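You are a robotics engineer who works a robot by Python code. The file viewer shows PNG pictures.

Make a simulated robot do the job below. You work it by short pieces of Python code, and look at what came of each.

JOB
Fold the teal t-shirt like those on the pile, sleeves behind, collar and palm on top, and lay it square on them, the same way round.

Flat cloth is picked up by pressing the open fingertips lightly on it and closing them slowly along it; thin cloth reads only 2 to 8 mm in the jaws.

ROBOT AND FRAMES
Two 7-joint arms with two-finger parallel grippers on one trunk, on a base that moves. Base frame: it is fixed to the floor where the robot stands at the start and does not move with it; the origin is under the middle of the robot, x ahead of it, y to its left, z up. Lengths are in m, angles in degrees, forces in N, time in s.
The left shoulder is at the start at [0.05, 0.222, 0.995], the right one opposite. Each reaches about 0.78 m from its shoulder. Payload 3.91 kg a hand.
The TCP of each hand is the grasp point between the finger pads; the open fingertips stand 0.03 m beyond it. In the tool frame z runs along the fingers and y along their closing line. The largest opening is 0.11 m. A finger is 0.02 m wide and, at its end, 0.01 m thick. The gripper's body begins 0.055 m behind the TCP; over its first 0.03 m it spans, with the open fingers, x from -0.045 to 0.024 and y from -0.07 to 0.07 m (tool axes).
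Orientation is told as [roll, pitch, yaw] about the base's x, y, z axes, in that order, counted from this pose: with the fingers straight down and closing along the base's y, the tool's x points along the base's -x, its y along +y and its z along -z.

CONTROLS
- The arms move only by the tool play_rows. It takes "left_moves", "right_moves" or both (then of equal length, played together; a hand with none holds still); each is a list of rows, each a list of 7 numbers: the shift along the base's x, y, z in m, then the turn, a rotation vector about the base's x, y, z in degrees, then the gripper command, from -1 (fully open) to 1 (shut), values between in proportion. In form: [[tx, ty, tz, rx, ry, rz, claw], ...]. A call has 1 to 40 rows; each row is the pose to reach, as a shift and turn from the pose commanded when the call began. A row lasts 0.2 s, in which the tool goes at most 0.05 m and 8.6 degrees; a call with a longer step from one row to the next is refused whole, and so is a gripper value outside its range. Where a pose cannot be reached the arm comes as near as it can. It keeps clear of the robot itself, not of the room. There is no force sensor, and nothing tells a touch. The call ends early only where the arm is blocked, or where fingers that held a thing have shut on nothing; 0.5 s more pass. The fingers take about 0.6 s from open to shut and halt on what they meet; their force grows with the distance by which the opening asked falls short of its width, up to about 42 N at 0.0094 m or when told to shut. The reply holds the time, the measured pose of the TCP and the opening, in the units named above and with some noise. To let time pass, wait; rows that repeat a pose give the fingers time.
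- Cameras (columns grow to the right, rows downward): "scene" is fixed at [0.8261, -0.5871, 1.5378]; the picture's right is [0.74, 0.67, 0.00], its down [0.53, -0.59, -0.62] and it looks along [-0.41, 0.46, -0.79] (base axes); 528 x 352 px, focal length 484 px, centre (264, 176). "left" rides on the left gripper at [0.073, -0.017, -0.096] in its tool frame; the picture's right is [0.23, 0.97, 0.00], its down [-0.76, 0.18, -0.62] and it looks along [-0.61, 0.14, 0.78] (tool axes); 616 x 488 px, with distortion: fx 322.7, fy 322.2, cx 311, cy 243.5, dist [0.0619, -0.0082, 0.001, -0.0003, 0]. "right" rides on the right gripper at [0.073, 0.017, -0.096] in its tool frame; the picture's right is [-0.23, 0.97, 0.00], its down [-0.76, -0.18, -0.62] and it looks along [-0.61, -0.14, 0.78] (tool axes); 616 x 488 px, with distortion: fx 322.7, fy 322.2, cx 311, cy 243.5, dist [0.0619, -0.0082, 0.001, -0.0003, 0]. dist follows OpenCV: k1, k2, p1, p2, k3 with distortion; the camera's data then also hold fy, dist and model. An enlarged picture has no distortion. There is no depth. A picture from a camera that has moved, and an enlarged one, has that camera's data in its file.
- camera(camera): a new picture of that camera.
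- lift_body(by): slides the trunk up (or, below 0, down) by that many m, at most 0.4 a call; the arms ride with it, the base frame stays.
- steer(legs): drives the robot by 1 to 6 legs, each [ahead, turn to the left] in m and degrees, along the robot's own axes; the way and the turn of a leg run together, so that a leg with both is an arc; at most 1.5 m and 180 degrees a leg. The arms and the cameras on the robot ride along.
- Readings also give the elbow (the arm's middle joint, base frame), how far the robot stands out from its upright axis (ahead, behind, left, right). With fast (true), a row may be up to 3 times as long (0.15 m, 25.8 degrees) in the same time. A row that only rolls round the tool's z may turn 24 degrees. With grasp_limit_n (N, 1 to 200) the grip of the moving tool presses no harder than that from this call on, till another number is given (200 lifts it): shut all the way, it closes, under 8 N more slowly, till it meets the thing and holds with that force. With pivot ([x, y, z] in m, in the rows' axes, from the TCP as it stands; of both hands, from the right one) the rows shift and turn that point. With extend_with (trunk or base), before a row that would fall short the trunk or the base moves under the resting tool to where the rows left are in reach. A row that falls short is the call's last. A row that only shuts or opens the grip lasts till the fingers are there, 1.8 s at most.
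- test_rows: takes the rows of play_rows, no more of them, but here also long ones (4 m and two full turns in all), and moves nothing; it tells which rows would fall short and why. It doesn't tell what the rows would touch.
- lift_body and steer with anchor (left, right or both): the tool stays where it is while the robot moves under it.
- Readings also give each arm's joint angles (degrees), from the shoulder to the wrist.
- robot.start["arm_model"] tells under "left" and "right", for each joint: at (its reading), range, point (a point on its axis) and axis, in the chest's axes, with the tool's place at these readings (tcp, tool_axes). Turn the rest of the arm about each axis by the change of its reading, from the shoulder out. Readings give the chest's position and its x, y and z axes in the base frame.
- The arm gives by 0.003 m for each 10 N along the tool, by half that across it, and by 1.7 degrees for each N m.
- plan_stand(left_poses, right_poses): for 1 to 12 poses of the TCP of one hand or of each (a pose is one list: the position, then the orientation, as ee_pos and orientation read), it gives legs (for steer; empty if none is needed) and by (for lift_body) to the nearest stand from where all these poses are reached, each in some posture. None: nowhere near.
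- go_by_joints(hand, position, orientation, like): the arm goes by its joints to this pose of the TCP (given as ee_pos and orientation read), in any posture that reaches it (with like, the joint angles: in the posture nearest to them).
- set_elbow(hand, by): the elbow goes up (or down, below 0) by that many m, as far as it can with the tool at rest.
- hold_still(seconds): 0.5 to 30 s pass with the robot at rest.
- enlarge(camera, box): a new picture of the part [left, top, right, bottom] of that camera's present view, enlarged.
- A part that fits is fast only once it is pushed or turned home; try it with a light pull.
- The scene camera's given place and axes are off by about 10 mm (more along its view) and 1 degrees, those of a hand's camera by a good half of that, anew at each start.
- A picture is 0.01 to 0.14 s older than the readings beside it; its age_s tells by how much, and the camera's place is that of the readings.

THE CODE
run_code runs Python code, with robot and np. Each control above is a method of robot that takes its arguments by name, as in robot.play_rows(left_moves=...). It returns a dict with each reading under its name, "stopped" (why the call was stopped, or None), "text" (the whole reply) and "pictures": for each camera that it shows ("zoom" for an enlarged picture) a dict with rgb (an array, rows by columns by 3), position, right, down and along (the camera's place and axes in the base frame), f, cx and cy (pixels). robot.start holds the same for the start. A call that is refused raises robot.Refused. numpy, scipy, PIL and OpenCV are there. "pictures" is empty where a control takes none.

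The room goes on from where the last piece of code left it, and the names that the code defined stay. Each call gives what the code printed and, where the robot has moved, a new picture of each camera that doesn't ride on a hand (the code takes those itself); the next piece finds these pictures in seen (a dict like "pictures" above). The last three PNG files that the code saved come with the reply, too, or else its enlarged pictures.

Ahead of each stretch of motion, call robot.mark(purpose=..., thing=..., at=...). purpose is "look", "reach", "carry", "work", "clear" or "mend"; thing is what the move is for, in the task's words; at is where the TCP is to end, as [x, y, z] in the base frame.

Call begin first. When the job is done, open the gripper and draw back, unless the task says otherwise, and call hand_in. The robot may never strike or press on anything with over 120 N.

Request:
begin()

```text
The code runs in /workdir/runs/start0.
time_s: 0.0
left_ee_pos: [0.4655, 0.0191, 1.0354]
left_orientation: [-0.1, 0.0, 0.1]
left_width: 0.1102
left_joint angles: [112.5, 7.9, -78.4, 64.5, -75.0, 112.1, -118.0]
left_elbow: [0.323, 0.244, 1.112]
right_ee_pos: [0.2851, -0.2858, 1.1211]
right_orientation: [0.0, 0.0, 0.0]
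right_width: 0.1102
right_joint angles: [-2.0, 129.8, 43.0, 102.1, -38.7, 110.6, -141.0]
right_elbow: [0.072, -0.4421, 1.1951]
trunk travel left (down, up): [-0.237, 0.246]
robot x, y, heading: [0.002, 0.0015, -0.2]
stands out: [0.51, 0.29, 0.31, 0.52]
chest position: [-0.0, -0.0, 0.9946]
chest axes: [[1.0, 0.0, 0.0], [0.0, 1.0, 0.0], [0.0, 0.0, 1.0]]
at 0 s; pictures: scene
```

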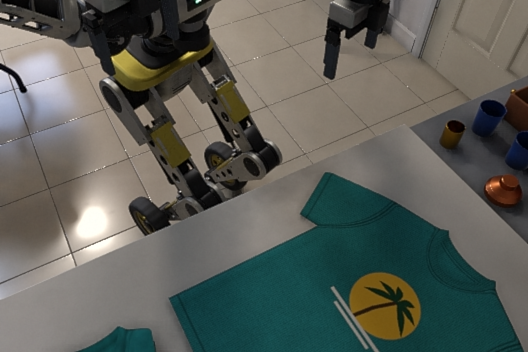

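```python
from PIL import Image
print(robot.start.keys())
print(robot.start['text'] if 'text' in robot.start else '')
print(robot.start['arm_model'])
pics={}
for c in ['scene','left','right']:
    r=robot.camera(camera=c)
    p=r['pictures'][c]
    pics[c]=p
    print(c,{k:v for k,v in p.items() if k!='rgb'})
    Image.fromarray(p['rgb']).resize((p['rgb'].shape[1]*2,p['rgb'].shape[0]*2),Image.LANCZOS).save(f'{c}0.png')
```

```text
dict_keys(['stopped', 'text', 'time_s', 'left_ee_pos', 'left_orientation', 'left_width', 'left_joint angles', 'left_elbow', 'right_ee_pos', 'right_orientation', 'right_width', 'right_joint angles', 'right_elbow', 'trunk travel left (down, up)', 'robot x, y, heading', 'stands out', 'chest position', 'chest axes', 'pictures', 'arm_model'])
time_s: 0.0
left_ee_pos: [0.4655, 0.0191, 1.0354]
left_orientation: [-0.1, 0.0, 0.1]
left_width: 0.1102
left_joint angles: [112.5, 7.9, -78.4, 64.5, -75.0, 112.1, -118.0]
left_elbow: [0.323, 0.244, 1.112]
right_ee_pos: [0.2851, -0.2858, 1.1211]
right_orientation: [0.0, 0.0, 0.0]
right_width: 0.1102
right_joint angles: [-2.0, 129.8, 43.0, 102.1, -38.7, 110.6, -141.0]
right_elbow: [0.072, -0.4421, 1.1951]
trunk travel left (down, up): [-0.237, 0.246]
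robot x, y, heading: [0.002, 0.0015, -0.2]
stands out: [0.51, 0.29, 0.31, 0.52]
chest position: [-0.0, -0.0, 0.9946]
chest axes: [[1.0, 0.0, 0.0], [0.0, 1.0, 0.0], [0.0, 0.0, 1.0]]
{'left': {'at': [112.51, 7.88, -78.45, 64.46, -74.96, 112.05, -118.04], 'range': [[-66.0, 170.0], [-23.0, 147.0], [-147.0, 147.0], [2.0, 144.0], [-164.0, 164.0], [-115.0, 115.0], [-172.0, 172.0]], 'point': [[0.05, 0.1578, 0.0], [0.05, 0.2222, 0.0], [0.1317, 0.2345, 0.0339], [0.3233, 0.2436, 0.1176], [0.3797, 0.1792, 0.1571], [0.4654, 0.0193, 0.2309], [0.4654, 0.0192, 0.1759]], 'axis': [[0.0, -1.0, 0.0], [-0.3828, 0.0, 0.9238], [-0.9151, -0.1371, -0.3792], [0.4004, -0.1983, -0.8946], [-0.4374, 0.8165, -0.3768], [0.8815, 0.4721, -0.0001], [-0.0006, 0.0013, 1.0]], 'slides': [False, False, False, False, False, False, False], 'tcp': [0.4655, 0.0191, 0.0409], 'tool_axes': [[-1.0, -0.0023, -0.0006], [-0.0023, 1.0, -0.0013], [0.0006, -0.0013, -1.0]]}, 'right': {'at': [-2.05, 129.85, 43.01, 102.07, -38.72, 110.62, -141.04], 'range': [[-66.0, 170.0], [-23.0, 147.0], [-147.0, 147.0], [2.0, 144.0], [-164.0, 164.0], [-115.0, 115.0], [-172.0, 172.0]], 'point': [[0.05, -0.1578, 0.0], [0.05, -0.2222, 0.0], [0.052, -0.2908, 0.0572], [0.0718, -0.442, 0.2005], [0.1425, -0.401, 0.2476], [0.2851, -0.2858, 0.3166], [0.2851, -0.2858, 0.2616]], 'axis': [[0.0, -1.0, 0.0], [-0.9994, 0.0, 0.0357], [0.0229, -0.7678, 0.6403], [-0.6617, 0.4685, 0.5854], [0.7281, 0.588, 0.3524], [-0.6282, 0.778, -0.0001], [0.0002, 0.0001, -1.0]], 'slides': [False, False, False, False, False, False, False], 'tcp': [0.2851, -0.2858, 0.1266], 'tool_axes': [[-1.0, 0.0008, -0.0002], [0.0008, 1.0, 0.0001], [0.0002, 0.0001, -1.0]]}}
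scene {'position': array([ 0.8261, -0.5871,  1.5378]), 'right': array([0.7436, 0.6687, 0.    ]), 'down': array([ 0.5265, -0.5855, -0.6164]), 'along': array([-0.4122,  0.4583, -0.7874]), 'f': 483.6, 'cx': 264.0, 'cy': 176.0, 'age_s': 0.034}
left {'position': array([0.392 , 0.0014, 1.1316]), 'right': array([-0.2292,  0.9734, -0.0019]), 'down': array([0.7611, 0.1804, 0.623 ]), 'along': array([ 0.6067,  0.1414, -0.7822]), 'f': 322.7, 'cx': 311.0, 'cy': 243.5, 'fy': 322.2, 'dist': array([ 0.0619, -0.0082,  0.001 , -0.0003,  0.    ]), 'model': 'radial', 'age_s': 0.052}
right {'position': array([ 0.2125, -0.2686,  1.2167]), 'right': array([ 2.283e-01,  9.736e-01, -5.000e-04]), 'down': array([ 0.7613, -0.1782,  0.6234]), 'along': array([ 0.6069, -0.1427, -0.7819]), 'f': 322.7, 'cx': 311.0, 'cy': 243.5, 'fy': 322.2, 'dist': array([ 0.0619, -0.0082,  0.001 , -0.0003,  0.    ]), 'model': 'radial', 'age_s': 0.023}
at 0 s; pictures: scene0.png, left0.png, right0.png
```

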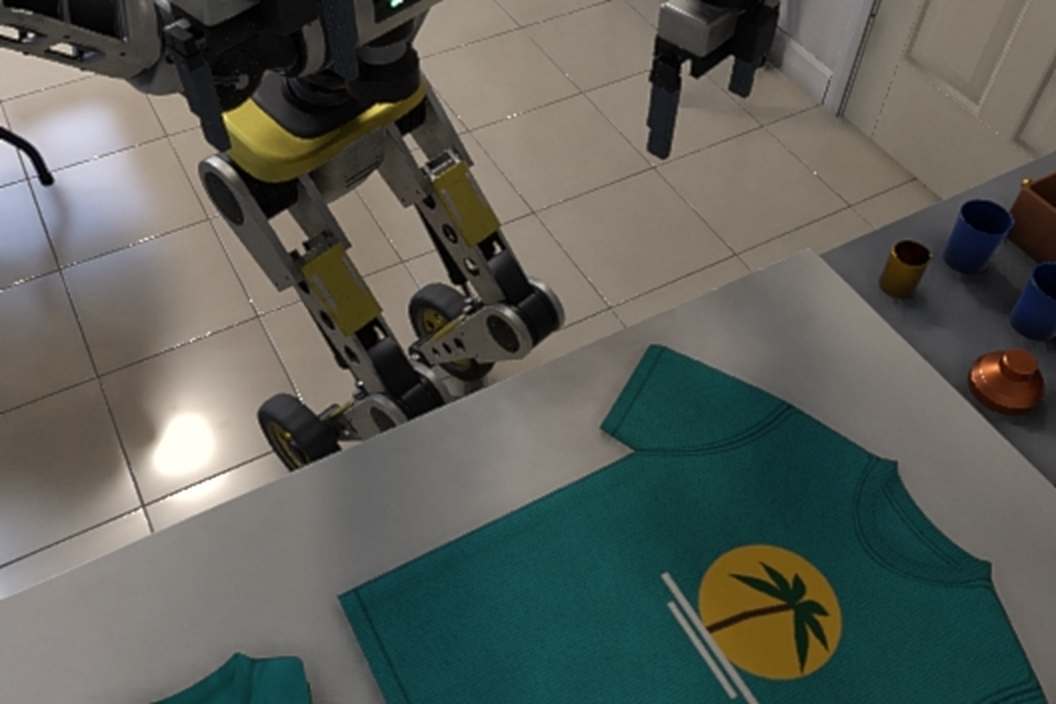

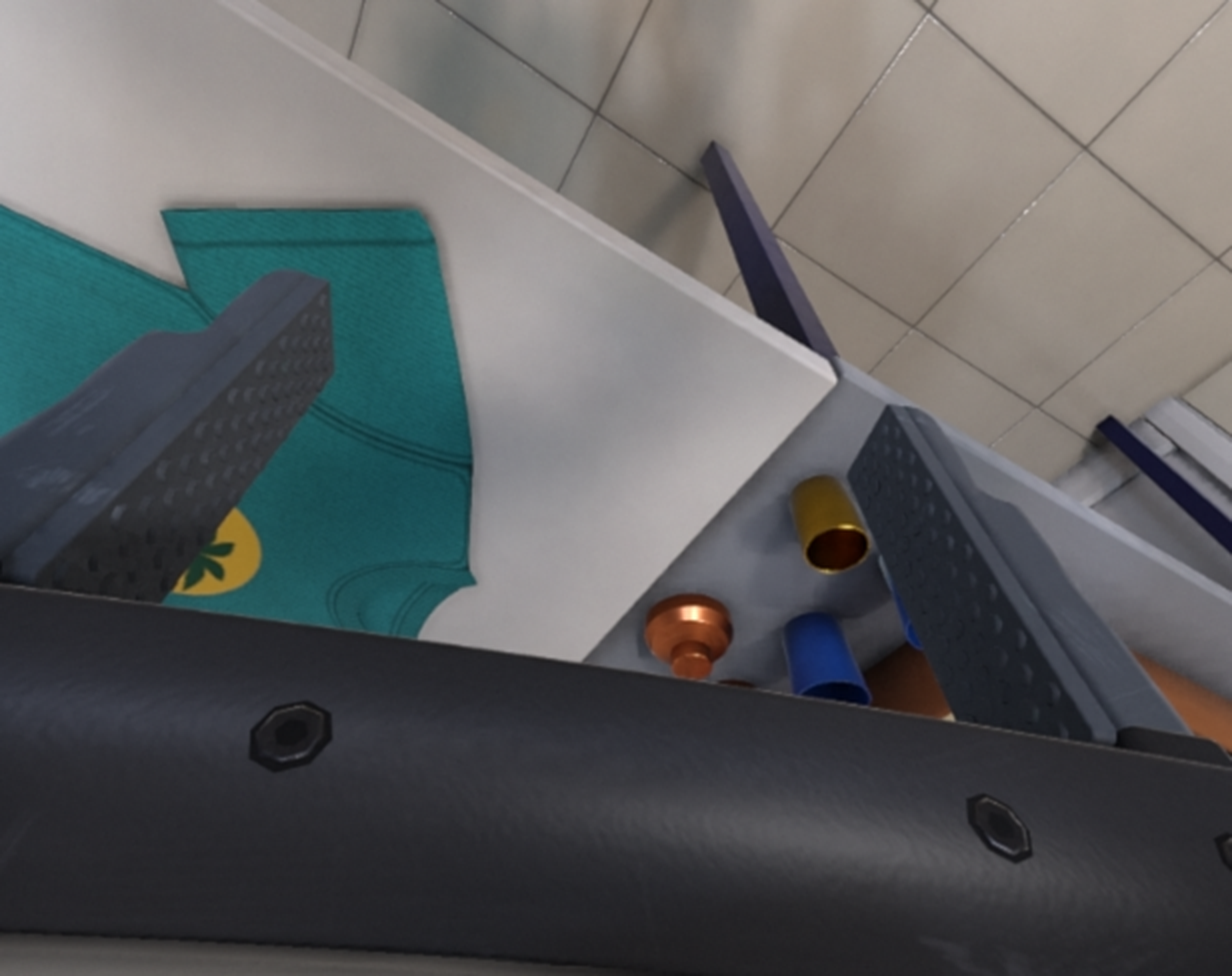

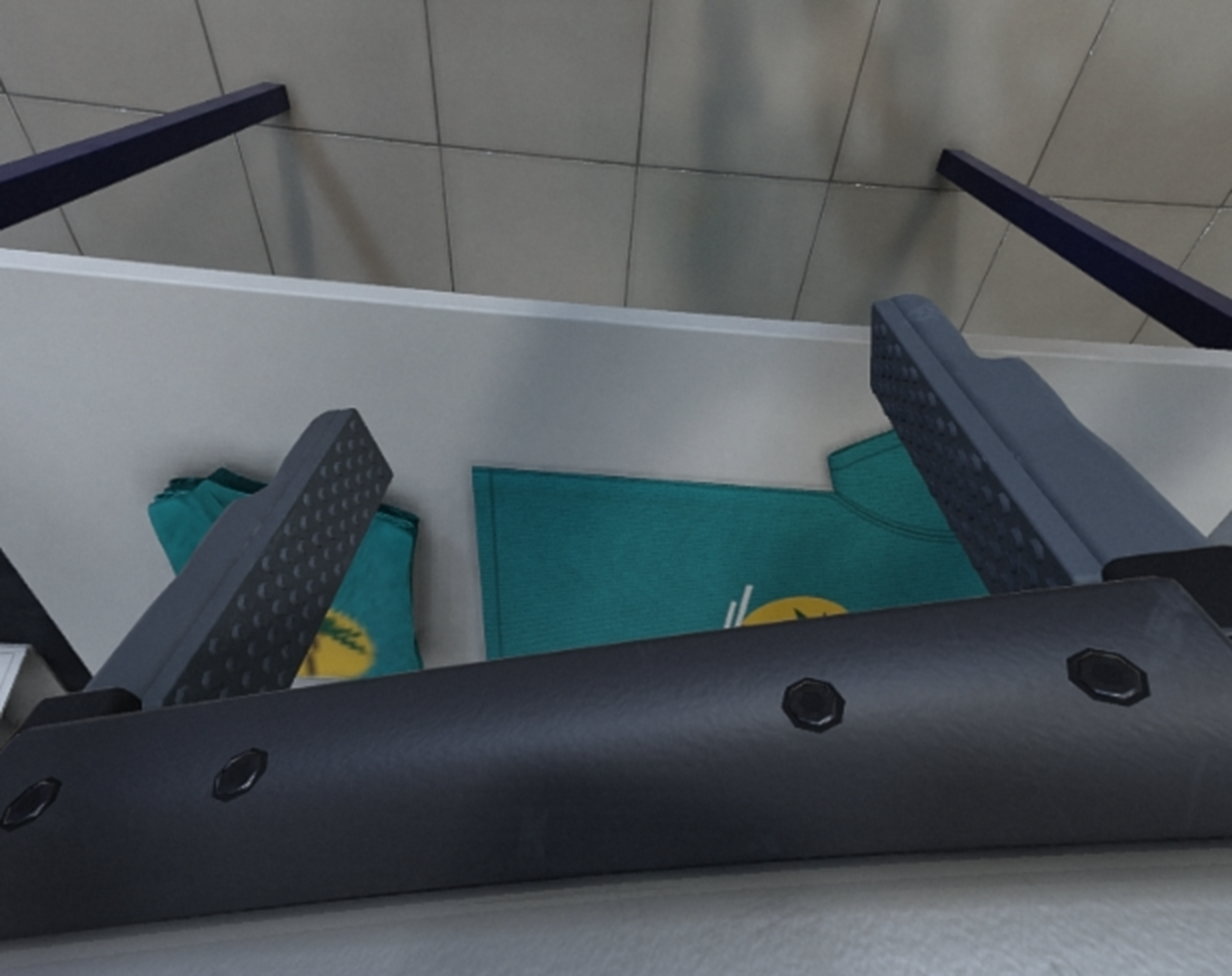

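```python
import cv2
def ray(p,u,v):
    fx=p['f'];fy=p.get('fy',fx)
    if 'dist' in p and p['dist'] is not None:
        K=np.array([[fx,0,p['cx']],[0,fy,p['cy']],[0,0,1]])
        x,y=cv2.undistortPoints(np.array([[[u,v]]],float),K,np.array(p['dist'],float))[0,0]
    else:
        x=(u-p['cx'])/fx;y=(v-p['cy'])/fy
    d=np.array(p['along'])+x*np.array(p['right'])+y*np.array(p['down'])
    return np.array(p['position']),d/np.linalg.norm(d)
def onz(p,u,v,z):
    o,d=ray(p,u,v);return o+d*(z-o[2])/d[2]
def proj(p,P):
    P=np.asarray(P,float);D=P-np.array(p['position'])
    zc=D@np.array(p['along']);x=D@np.array(p['right'])/zc;y=D@np.array(p['down'])/zc
    fx=p['f'];fy=p.get('fy',fx)
    if 'dist' in p and p['dist'] is not None:
        k1,k2,p1,p2,k3=p['dist'];r2=x*x+y*y
        f=1+k1*r2+k2*r2*r2+k3*r2**3
        x,y=x*f+2*p1*x*y+p2*(r2+2*x*x),y*f+p1*(r2+2*y*y)+2*p2*x*y
        bad=(r2>3)|(zc<=0)
    else: bad=zc<=0
    u=np.where(bad,-1e4,x*fx+p['cx']);v=np.where(bad,-1e4,y*fy+p['cy'])
    return np.stack([u,v],-1)
def tri(obs):
    A=np.zeros((3,3));b=np.zeros(3);R=[]
    for p,u,v in obs:
        o,d=ray(p,u,v);M=np.eye(3)-np.outer(d,d);A+=M;b+=M@o;R.append((o,M))
    X=np.linalg.solve(A,b)
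    return X,[round(float(np.linalg.norm(M@(X-o))),4) for o,M in R]
S,L,Rr=pics['scene'],pics['left'],pics['right']
h=lambda p,u,v:(p,u/2,v/2)
for n,o in dict(sl1=[h(S,601,428),h(L,162,211),h(Rr,828,455)],sl2=[h(S,652,345),h(L,420,210)],pit=[h(S,634,452),h(L,188,288),h(Rr,833,491)],hem=[h(S,339,596),h(Rr,472,466)],col=[h(S,897,462),h(L,476,584)],tc=[h(S,812,250),h(L,836,378)]).items():
    print(n,*tri(o))
print(tri([h(L,162,211),h(Rr,828,455)]),tri([h(L,188,288),h(Rr,833,491)]))
def ortho(p,z,x0=0.2,x1=1.1,y0=-0.9,y1=0.5,res=0.00125,grid=0.1):
    # picture: up=+x, left=+y
    xs=np.arange(x1,x0,-res);ys=np.arange(y1,y0,-res)
    Y,X=np.meshgrid(ys,xs);P=np.stack([X,Y,np.full_like(X,z)],-1)
    uv=proj(p,P).astype(np.float32)-0.5
    im=cv2.remap(p['rgb'],uv[...,0],uv[...,1],cv2.INTER_CUBIC)
    im=np.ascontiguousarray(im)
    if grid:
        ov=im.copy()
        for x in np.arange(np.ceil(x0/grid)*grid,x1,grid):
            r=int(round((x1-x)/res));cv2.line(ov,(0,r),(im.shape[1],r),(255,255,0),1);cv2.putText(im,f'{x:.2f}',(2,r-2),0,0.45,(255,80,80),1)
        for y in np.arange(np.ceil(y0/grid)*grid,y1,grid):
            c=int(round((y1-y)/res));cv2.line(ov,(c,0),(c,im.shape[0]),(255,255,0),1);cv2.putText(im,f'{y:.2f}',(c+2,12),0,0.45,(255,80,80),1)
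        im=cv2.addWeighted(im,0.75,ov,0.25,0)
    return im
def save(im,n): Image.fromarray(im).save(n)
```

```text
sl1 [ 0.54093062 -0.18256647  0.80184733] [0.0085, 0.0096, 0.0034]
sl2 [ 0.51432291 -0.070135    0.79117227] [0.0083, 0.0083]
pit [ 0.57952359 -0.18032081  0.7994535 ] [0.0071, 0.0091, 0.0041]
hem [ 0.49044997 -0.45150576  0.79976568] [0.0061, 0.0061]
col [ 0.76752265 -0.02468776  0.79499333] [0.0019, 0.0019]
tc [0.55903524 0.18002805 0.76420387] [0.0, 0.0]
(array([ 0.52892319, -0.18215445,  0.81550059]), [0.0002, 0.0002]) (array([ 0.56612395, -0.1791294 ,  0.81398135]), [0.0009, 0.0009])
at 0 s; pictures: none, as the robot has not moved
```

```python
for n,p in pics.items(): save(ortho(p,0.805),f'o_{n}.png')
```

```text
at 0 s; pictures: o_scene.png, o_left.png, o_right.png
```

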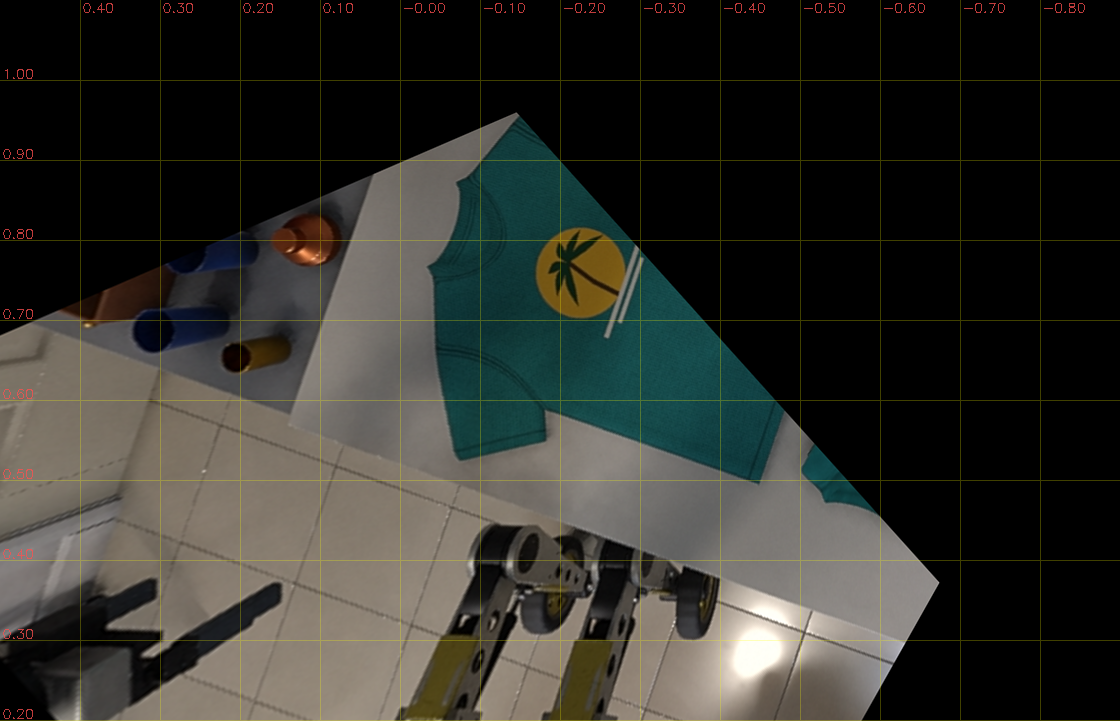

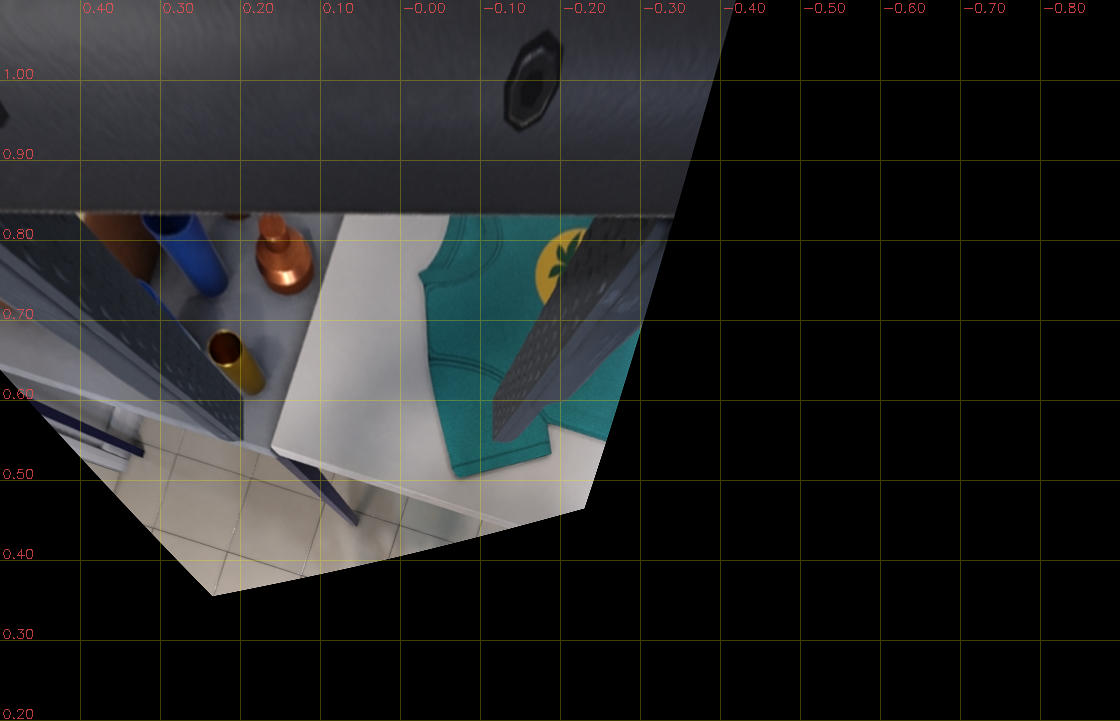

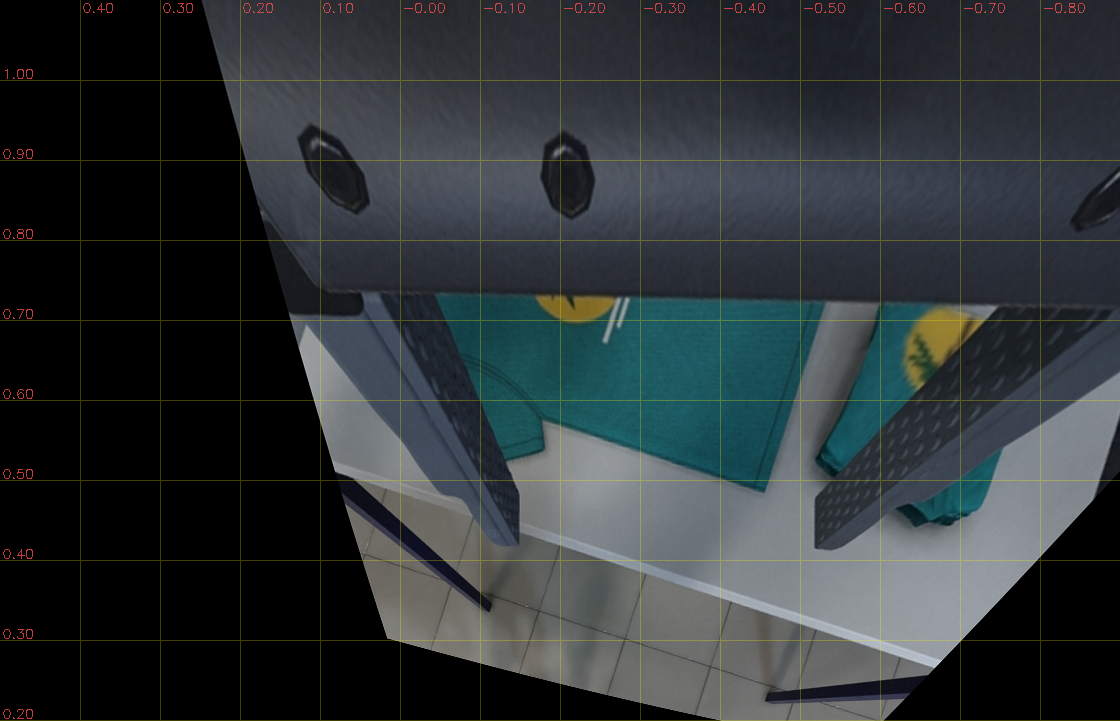

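```python
z1=robot.enlarge(camera='scene',box=[80,0,300,240])['pictures']['zoom']
z2=robot.enlarge(camera='right',box=[50,210,250,360])['pictures']['zoom']
z3=robot.enlarge(camera='scene',box=[280,160,528,352])['pictures']['zoom']
for z in (z1,z2,z3): print(z['rgb'].shape,{k:v for k,v in z.items() if k!='rgb'})
save(z1['rgb'],'a.png');save(z2['rgb'],'b.png');save(z3['rgb'],'c.png')
```

```text
(352, 528, 3) {'position': array([ 0.8261, -0.5871,  1.5378]), 'right': array([0.7436, 0.6687, 0.    ]), 'down': array([ 0.5265, -0.5855, -0.6164]), 'along': array([-0.4122,  0.4583, -0.7874]), 'f': 709.2, 'cx': 372.5, 'cy': 258.1, 'age_s': 0.034}
(488, 616, 3) {'position': array([ 0.2125, -0.2686,  1.2167]), 'right': array([ 2.283e-01,  9.736e-01, -5.000e-04]), 'down': array([ 0.7613, -0.1782,  0.6234]), 'along': array([ 0.6069, -0.1427, -0.7819]), 'f': 1037.2, 'cx': 809.8, 'cy': 112.1, 'age_s': 0.023}
(352, 528, 3) {'position': array([ 0.8261, -0.5871,  1.5378]), 'right': array([0.7436, 0.6687, 0.    ]), 'down': array([ 0.5265, -0.5855, -0.6164]), 'along': array([-0.4122,  0.4583, -0.7874]), 'f': 886.5, 'cx': 44.0, 'cy': 29.3, 'age_s': 0.034}
at 0 s; pictures: a.png, b.png, c.png
```

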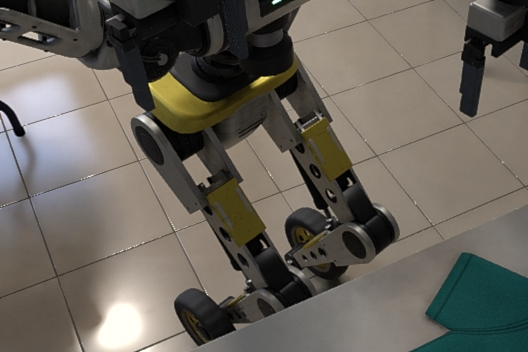

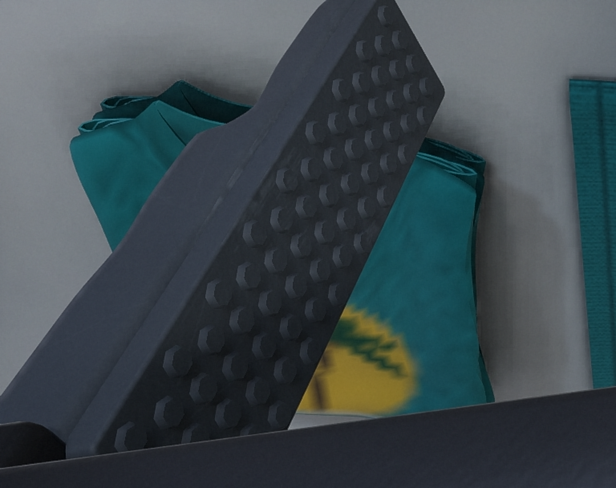

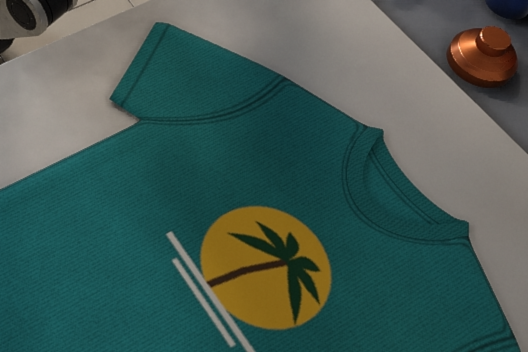

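```python
def mirror(p):
    q=dict(p);M=np.array([1,-1,1.])
    for k in('position','right','down','along'): q[k]=np.array(p[k])*M
    return q
zm=mirror(z1)
for n,a,b in [('knee',(293,290),(380,228)),('wheel',(205,315),(315,243)),('yellow plate top',(222,185),(315,125)),('yellow plate bot',(255,238),(342,170)),('hip cover',(195,125),(295,68))]:
    print(n,tri([(z1,*a),(zm,*b)]))
TH=np.radians(-18.0)
U=np.array([np.cos(TH),np.sin(TH),0]);V=np.array([-np.sin(TH),np.cos(TH),0]);Z=np.array([0,0,1.])
def toT(P): P=np.asarray(P);return np.stack([P@U,P@V,P[...,2]],-1)
def toB(T): T=np.asarray(T,float);return T[...,0:1]*U+T[...,1:2]*V+T[...,2:3]*Z
def orthoT(p,z,u0=0.4,u1=1.2,v0=-0.7,v1=0.45,res=0.001,grid=0.05):
    us=np.arange(u1,u0,-res);vs=np.arange(v1,v0,-res)
    Vv,Uu=np.meshgrid(vs,us);P=toB(np.stack([Uu,Vv,np.full_like(Uu,z)],-1))
    uv=proj(p,P).astype(np.float32)-0.5
    im=np.ascontiguousarray(cv2.remap(p['rgb'],uv[...,0],uv[...,1],cv2.INTER_CUBIC))
    if grid:
        ov=im.copy()
        for x in np.arange(np.ceil(u0/grid-1e-6)*grid,u1,grid):
            r=int(round((u1-x)/res));cv2.line(ov,(0,r),(im.shape[1],r),(255,255,0),1)
        for y in np.arange(np.ceil(v0/grid-1e-6)*grid,v1,grid):
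            c=int(round((v1-y)/res));cv2.line(ov,(c,0),(c,im.shape[0]),(255,255,0),1)
        im=cv2.addWeighted(im,0.8,ov,0.2,0)
        for x in np.arange(np.ceil(u0/grid-1e-6)*grid,u1,grid):
            cv2.putText(im,f'{x:.2f}',(2,int(round((u1-x)/res))-2),0,0.4,(255,80,80),1)
        for y in np.arange(np.ceil(v0/grid-1e-6)*grid,v1,grid):
            cv2.putText(im,f'{y:.2f}',(int(round((v1-y)/res))+2,12),0,0.4,(255,80,80),1)
    return im
for n,p in pics.items(): save(orthoT(p,0.808),f'o_{n}.png')
```

```text
knee (array([ 0.20846372, -0.11400034,  0.45359469]), [0.0087, 0.0087])
wheel (array([-0.06304705, -0.16746085,  0.14468471]), [0.016, 0.016])
yellow plate top (array([ 0.04435833, -0.11340222,  0.62502141]), [0.0041, 0.0041])
yellow plate bot (array([ 0.11342692, -0.11604087,  0.5422061 ]), [0.0009, 0.0009])
hip cover (array([ 0.00397779, -0.11237302,  0.73872706]), [0.005, 0.005])
at 0 s; pictures: o_scene.png, o_left.png, o_right.png
```

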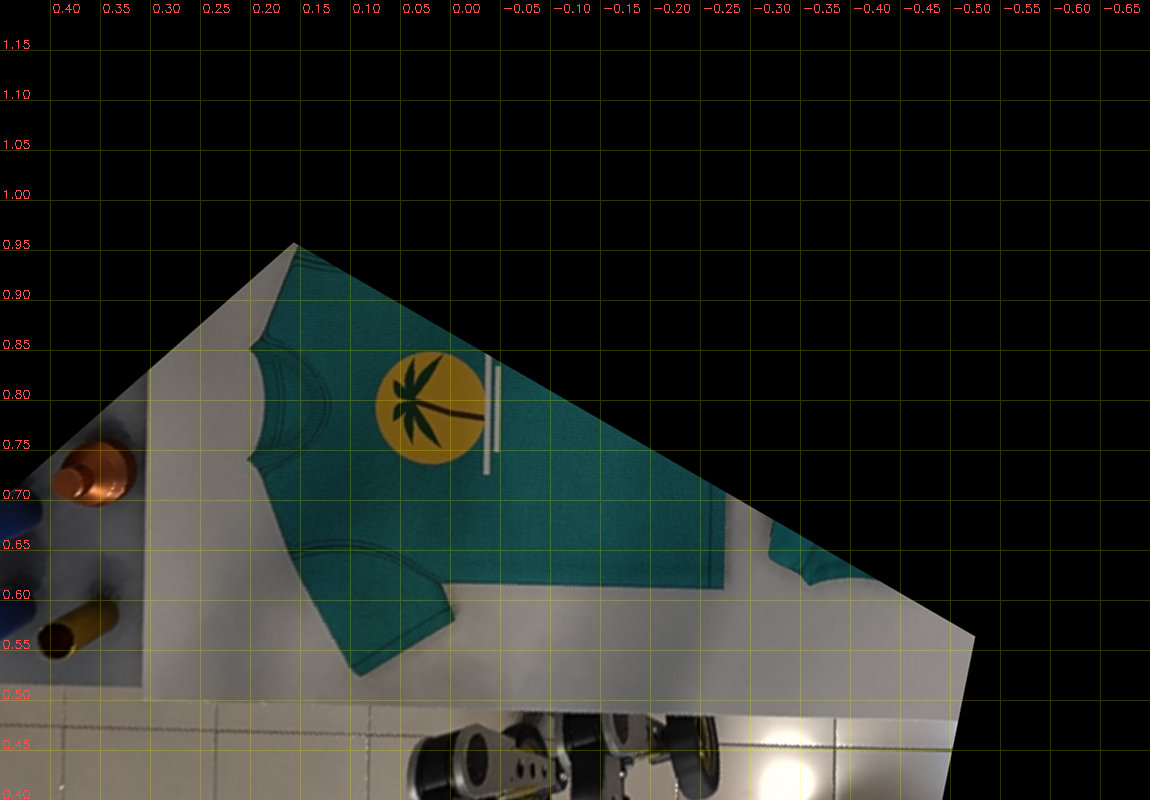

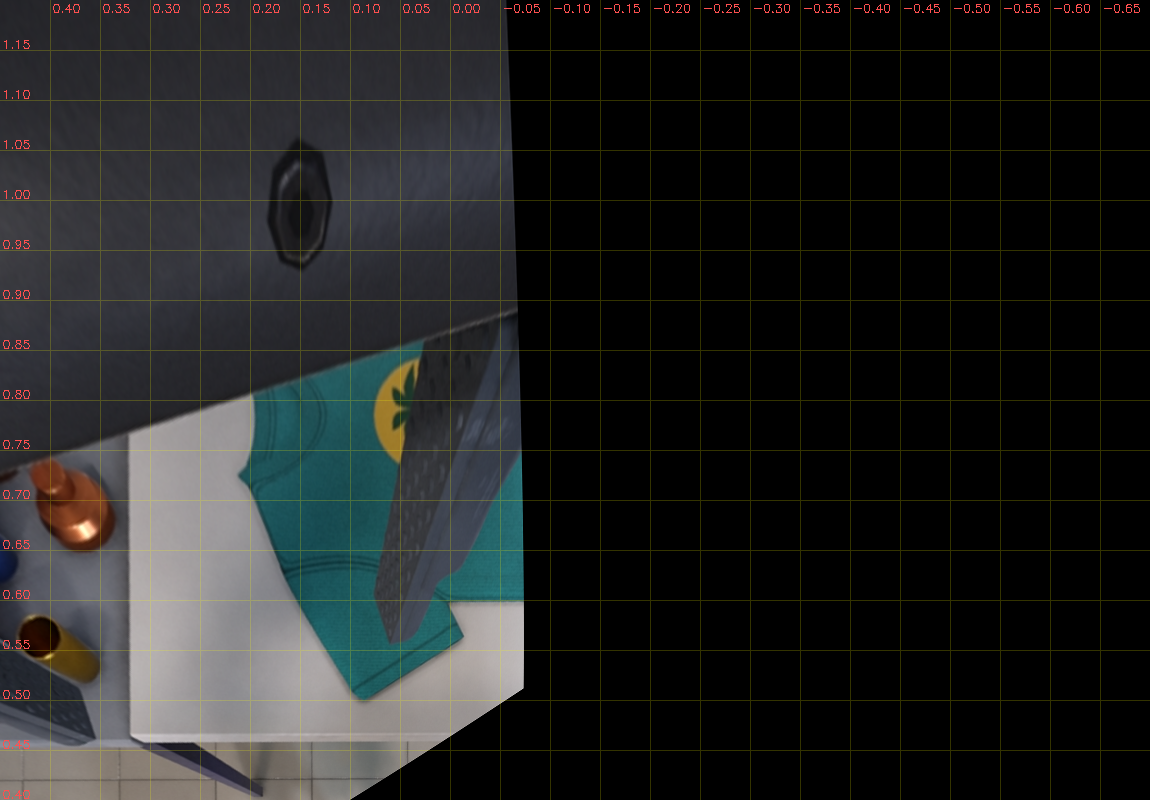

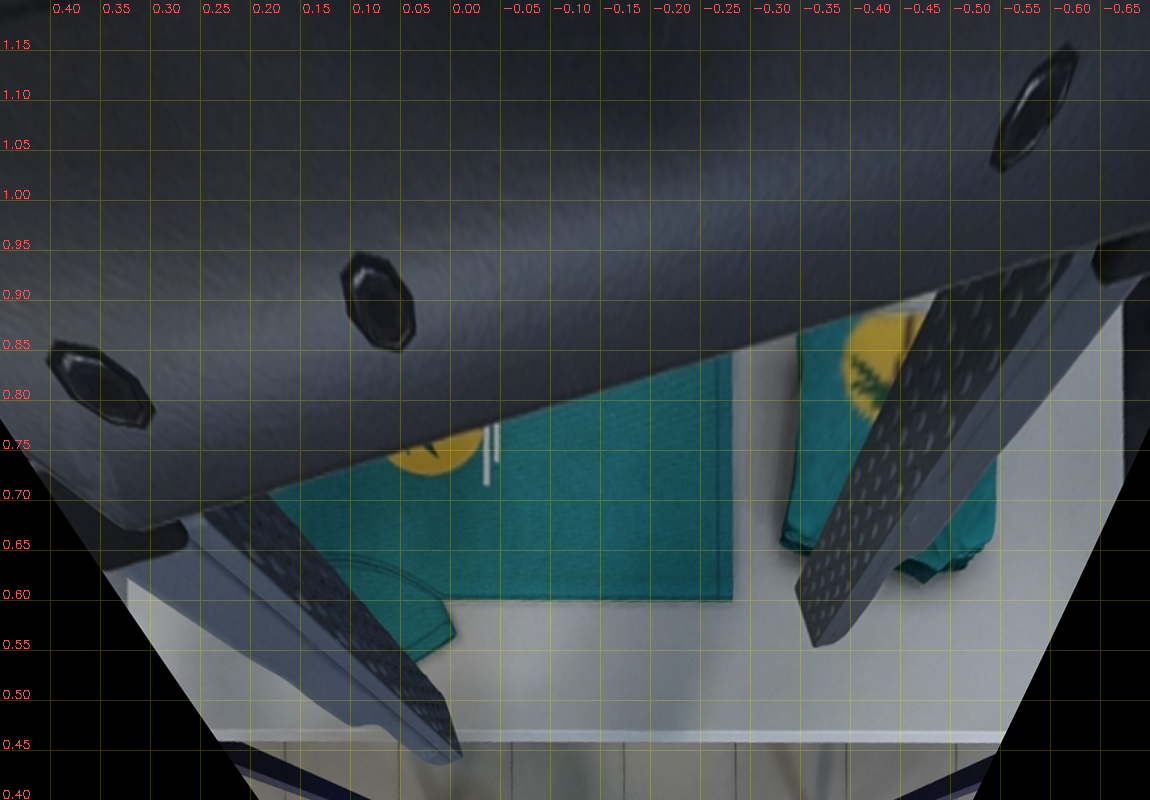

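```python
from scipy.spatial.transform import Rotation as Ro, Slerp
from scipy.optimize import least_squares
R0=np.diag([-1.,1,-1])
def o2R(o): return Ro.from_euler('xyz',o,degrees=True).as_matrix()@R0
def R2o(R): return Ro.from_matrix(R@R0).as_euler('xyz',degrees=True)
def rot(ax,deg): return Ro.from_rotvec(np.asarray(ax,float)*np.radians(deg)).as_matrix()
AM=robot.start['arm_model']
def fk(h,q):
    m=AM[h];R=np.eye(3);t=np.zeros(3);pts=[]
    for i in range(7):
        a=np.array(m['axis'][i]);a=a/np.linalg.norm(a);p=np.array(m['point'][i])
        pts.append(R@p+t)
        Ri=rot(a,q[i]-m['at'][i]);t=R@(p-Ri@p)+t;R=R@Ri
    return R@np.array(m['tcp'])+t,R@np.array(m['tool_axes']).T,pts
def handR(yaw,tilt_v=0,tilt_u=0):
    # yaw in table frame; tilt_v>0: fingers point towards -u ; tilt_u>0: fingers point towards +v
    return rot(V,tilt_v)@rot(U,tilt_u)@rot(Z,yaw-18)@R0
def pose(T,R): return list(map(float,toB(T)))+list(map(float,R2o(R)))
zt=0.808
print(handR(90,30)[:,2]@U, handR(90,0,20)[:,2]@V)
for far in (0.85,0.9,0.95,1.0):
    r=robot.plan_stand(left_poses=[pose([far,-0.35,0.9],handR(90,15,-20))],right_poses=[pose([far,-0.51,0.9],handR(-90,15,20))])
    print(far,r['text'])
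    if r.get('legs') is not None:
        x,y,hd=0.002,0.0015,np.radians(-0.2)
        for a,t in r['legs']:
            t=np.radians(t)
            for k in range(100):
                hd+=t/200;x+=a/100*np.cos(hd);y+=a/100*np.sin(hd);hd+=t/200
        print('  stand T',toT(np.array([x,y,0])).round(3),np.degrees(hd)+18)
```

```text
-0.4999999999999999 0.34202014332566866
0.85 legs: [[0.0, -63.4], [0.5031, 0.0], [0.0, 48.4]]
by: -0.1
  stand T [ 0.353 -0.357  0.   ] 2.7999999999998515
0.9 legs: None
by: None
0.95 legs: None
by: None
1.0 legs: None
by: None
at 0 s; pictures: scene
```

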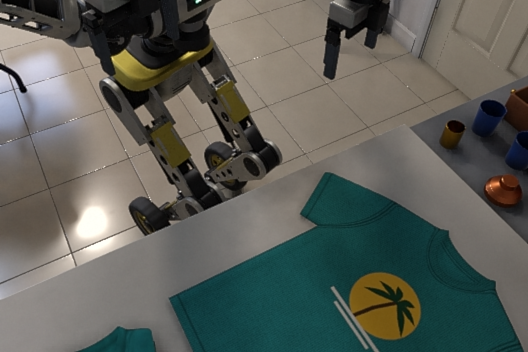

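```python
def endstand(legs,st=(0.002,0.0015,-0.2)):
    x,y,hd=st[0],st[1],np.radians(st[2])
    for a,t in legs:
        t=np.radians(t)
        for k in range(100):
            hd+=t/200;x+=a/100*np.cos(hd);y+=a/100*np.sin(hd);hd+=t/200
    return toT(np.array([x,y,0])).round(3)[:2],round(np.degrees(hd)+18,1)
for vc in (0.0,-0.2):
  for far in (0.8,0.85,0.9,0.93,0.96,1.0,1.05,1.1):
    r=robot.plan_stand(left_poses=[pose([far,vc+0.2,0.85],handR(90))],right_poses=[pose([far,vc-0.2,0.85],handR(-90))])
    print(vc,far,r.get('by'),endstand(r['legs']) if r.get('legs') is not None else None)
```

```text
0.0 0.8 0.0 (array([0.31 , 0.023]), np.float64(2.8))
0.0 0.85 -0.1 (array([0.381, 0.045]), np.float64(2.8))
0.0 0.9 -0.1 (array([0.381, 0.045]), np.float64(2.8))
0.0 0.93 -0.1 (array([0.381, 0.045]), np.float64(2.8))
0.0 0.96 None None
0.0 1.0 None None
0.0 1.05 None None
0.0 1.1 None None
-0.2 0.8 0.0 (array([ 0.333, -0.049]), np.float64(2.8))
-0.2 0.85 -0.1 (array([ 0.379, -0.192]), np.float64(2.8))
-0.2 0.9 -0.1 (array([ 0.379, -0.192]), np.float64(2.8))
-0.2 0.93 -0.1 (array([ 0.379, -0.192]), np.float64(2.8))
-0.2 0.96 None None
-0.2 1.0 None None
-0.2 1.05 None None
-0.2 1.1 None None
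at 0 s; pictures: scene
```

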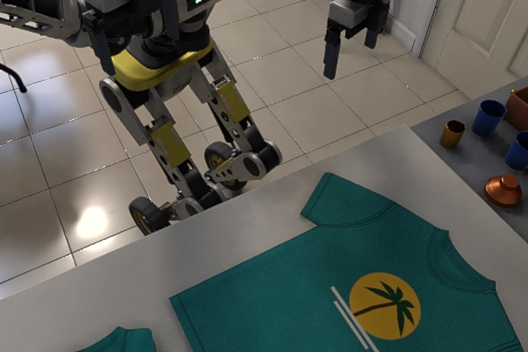

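```python
def ik(h,Pb,Rb,stand,zc,q0,w=0.002):
    # stand=(u,v,heading in T)
    Rc=rot(Z,stand[2]-18);c=toB([stand[0],stand[1],zc])
    P=Rc.T@(Pb-c);R=Rc.T@Rb
    lo,hi=np.array(AM[h]['range']).T;mid=(lo+hi)/2;half=(hi-lo)/2
    def f(q):
        p,r,_=fk(h,q)
        return np.r_[(p-P)*10,Ro.from_matrix(r@R.T).as_rotvec()*2,w*5*((q-mid)/half)**3,w*(q-q0)/60]
    s=least_squares(f,np.clip(q0,lo+.1,hi-.1),bounds=(lo,hi),max_nfev=80)
    p,r,pts=fk(h,s.x)
    return s.x,np.linalg.norm(p-P),np.min(np.minimum(s.x-lo,hi-s.x)),toT(Rc@pts[3]+c)
def tip2tcp(T,R): return toB(T)-0.03*R[:,2]
def chain(h,seq,stand,zc,q0):
    q=np.array(q0,float)
    for n,T,R in seq:
        q,e,m,el=ik(h,tip2tcp(T,R),R,stand,zc,q)
        print(f'  {h} {n:8s} err {e*1000:4.0f} margin {m:4.0f}',q.round(0),'elbow',el.round(2))
    return q
for stand,zc in [((0.25,-0.04,0),1.12)]:
  for h,v,yw in (('left',0.17,90),('right',-0.263,-90)):
    seq=[('pre',[0.685,v,0.95],handR(yw)),('pinch',[0.685,v,zt],handR(yw)),('up',[0.76,v,zt+.19],handR(yw,-10)),('lay',[0.55,v,zt],handR(yw,-30)),
     ('pinch2',[0.72,v,zt],handR(yw)),('up2',[0.55,v,zt+.18],handR(yw,0)),('lay2',[0.71,v,zt],handR(yw,30))]
    chain(h,seq,stand,zc,AM[h]['at'])
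```

```text
left pre      err    0 margin   27 [ 106.   49. -102.  105.  -79.   88.  -35.] elbow [0.5  0.39 1.18]
  left pinch    err    0 margin   37 [ 83.  48. -98. 103. -98.  78. -34.] elbow [0.51 0.39 1.09]
  left up       err    0 margin   28 [ 110.   43. -100.   93.  -83.   87.  -41.] elbow [0.52 0.37 1.19]
  left lay      err   29 margin    0 [  78.   62. -118.  144. -153.   75.    6.] elbow [0.45 0.44 1.08]
  left pinch2   err    0 margin   37 [ 83.  44. -97.  94. -96.  78. -39.] elbow [0.53 0.37 1.09]
  left up2      err    0 margin   10 [115.  62. -97. 134. -70.  93. -18.] elbow [0.44 0.44 1.18]
  left lay2     err    0 margin   18 [  85.   25. -108.   57.  -67.   97.  -61.] elbow [0.58 0.29 1.09]
  right pre      err    0 margin    9 [-49. 138.  45. 105. -64.  70. -43.] elbow [ 0.48 -0.45  1.26]
  right pinch    err    0 margin    0 [-66. 143.  38. 103. -76.  51. -38.] elbow [ 0.53 -0.43  1.21]
  right up       err    0 margin    6 [-51. 141.  51.  93. -67.  71. -47.] elbow [ 0.5  -0.44  1.26]
  right lay      err   29 margin    0 [ -66.  137.   20.  144. -158.   58.   34.] elbow [ 0.51 -0.46  1.19]
  right pinch2   err    5 margin    0 [-66. 147.  36.  95. -69.  49. -45.] elbow [ 0.54 -0.41  1.21]
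  right up2      err    0 margin   10 [-26. 126.  40. 134. -61.  74. -30.] elbow [ 0.4  -0.5   1.28]
  right lay2     err   51 margin    0 [-66. 147.  35.  86. -46.  66. -63.] elbow [ 0.54 -0.41  1.21]
at 0 s; pictures: none, as the robot has not moved
```

```python
state={}
def upd(r):
    global state
    state=r
    s=''
    for h in('left','right'):
        P=np.array(r[h+'_ee_pos']);R=o2R(r[h+'_orientation'])
        s+=f"{h}: tcpT {toT(P).round(4)} tipT {toT(P+0.03*R[:,2]).round(4)} o {r[h+'_orientation']} w {r[h+'_width']} q {r[h+'_joint angles']}\n"
    b=r['robot x, y, heading']
    s+=f"base T {toT(np.array([b[0],b[1],0]))[:2].round(4)} hd {b[2]+18:.1f} chest z {r['chest position'][2]} t {r['time_s']} stopped {r['stopped']}"
    print(s);return r
robot.mark(purpose='reach',thing='teal t-shirt',at=list(map(float,toB([0.635,0.02,1.12]))))
r=upd(robot.steer(legs=[[0,-17.8],[0.17,0]]))
r=upd(robot.lift_body(by=0.085))
def snap(c):
    return robot.camera(camera=c)['pictures'][c]
def big(p,k=2): return np.array(Image.fromarray(p['rgb']).resize((int(p['rgb'].shape[1]*k),int(p['rgb'].shape[0]*k)),Image.LANCZOS))
L1,R1=snap('left'),snap('right')
save(orthoT(L1,0.808),'a.png');save(orthoT(R1,0.808),'b.png');save(big(R1),'c.png')
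print(r['text'])
```

```text
left: tcpT [0.6361 0.0199 1.0355] tipT [0.6361 0.0199 1.0055] o [-0.1, 0.0, -17.8] w 0.1102 q [112.5, 7.9, -78.4, 64.5, -75.0, 112.1, -118.0]
right: tcpT [ 0.456  -0.2855  1.121 ] tipT [ 0.456  -0.2855  1.091 ] o [0.0, 0.0, -18.0] w 0.1102 q [-2.0, 129.8, 43.0, 102.1, -38.7, 110.7, -141.0]
base T [0.1715 0.0013] hd 0.2 chest z 0.9945 t 2.7 stopped None
left: tcpT [0.6369 0.0201 1.1202] tipT [0.6369 0.0201 1.0902] o [0.0, 0.0, -17.8] w 0.1102 q [112.4, 8.0, -78.4, 64.6, -75.1, 112.1, -117.9]
right: tcpT [ 0.4569 -0.2857  1.2053] tipT [ 0.4569 -0.2857  1.1753] o [0.0, 0.0, -18.0] w 0.1102 q [-2.1, 129.6, 43.0, 102.3, -38.8, 110.6, -141.0]
base T [ 0.1701 -0.0013] hd 0.3 chest z 1.0801 t 4.3 stopped None
time_s: 4.3
left_ee_pos: [0.6119, -0.1777, 1.1202]
left_orientation: [0.0, 0.0, -17.8]
left_width: 0.1102
left_joint angles: [112.4, 8.0, -78.4, 64.6, -75.1, 112.1, -117.9]
left_elbow: [0.546, 0.08, 1.197]
right_ee_pos: [0.3463, -0.4129, 1.2053]
right_orientation: [0.0, 0.0, -18.0]
right_width: 0.1102
right_joint angles: [-2.1, 129.6, 43.0, 102.3, -38.8, 110.6, -141.0]
right_elbow: [0.095, -0.496, 1.28]
trunk travel left (down, up): [-0.322, 0.161]
robot x, y, heading: [0.1614, -0.0538, -17.7]
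stands out: [0.51, 0.29, 0.31, 0.52]
chest position: [0.1632, -0.0529, 1.0801]
chest axes: [[0.9515, -0.3076, -0.0002], [0.3076, 0.9515, 0.0], [0.0001, -0.0001, 1.0]]
at 4 s; pictures: scene, a.png, b.png, c.png
```

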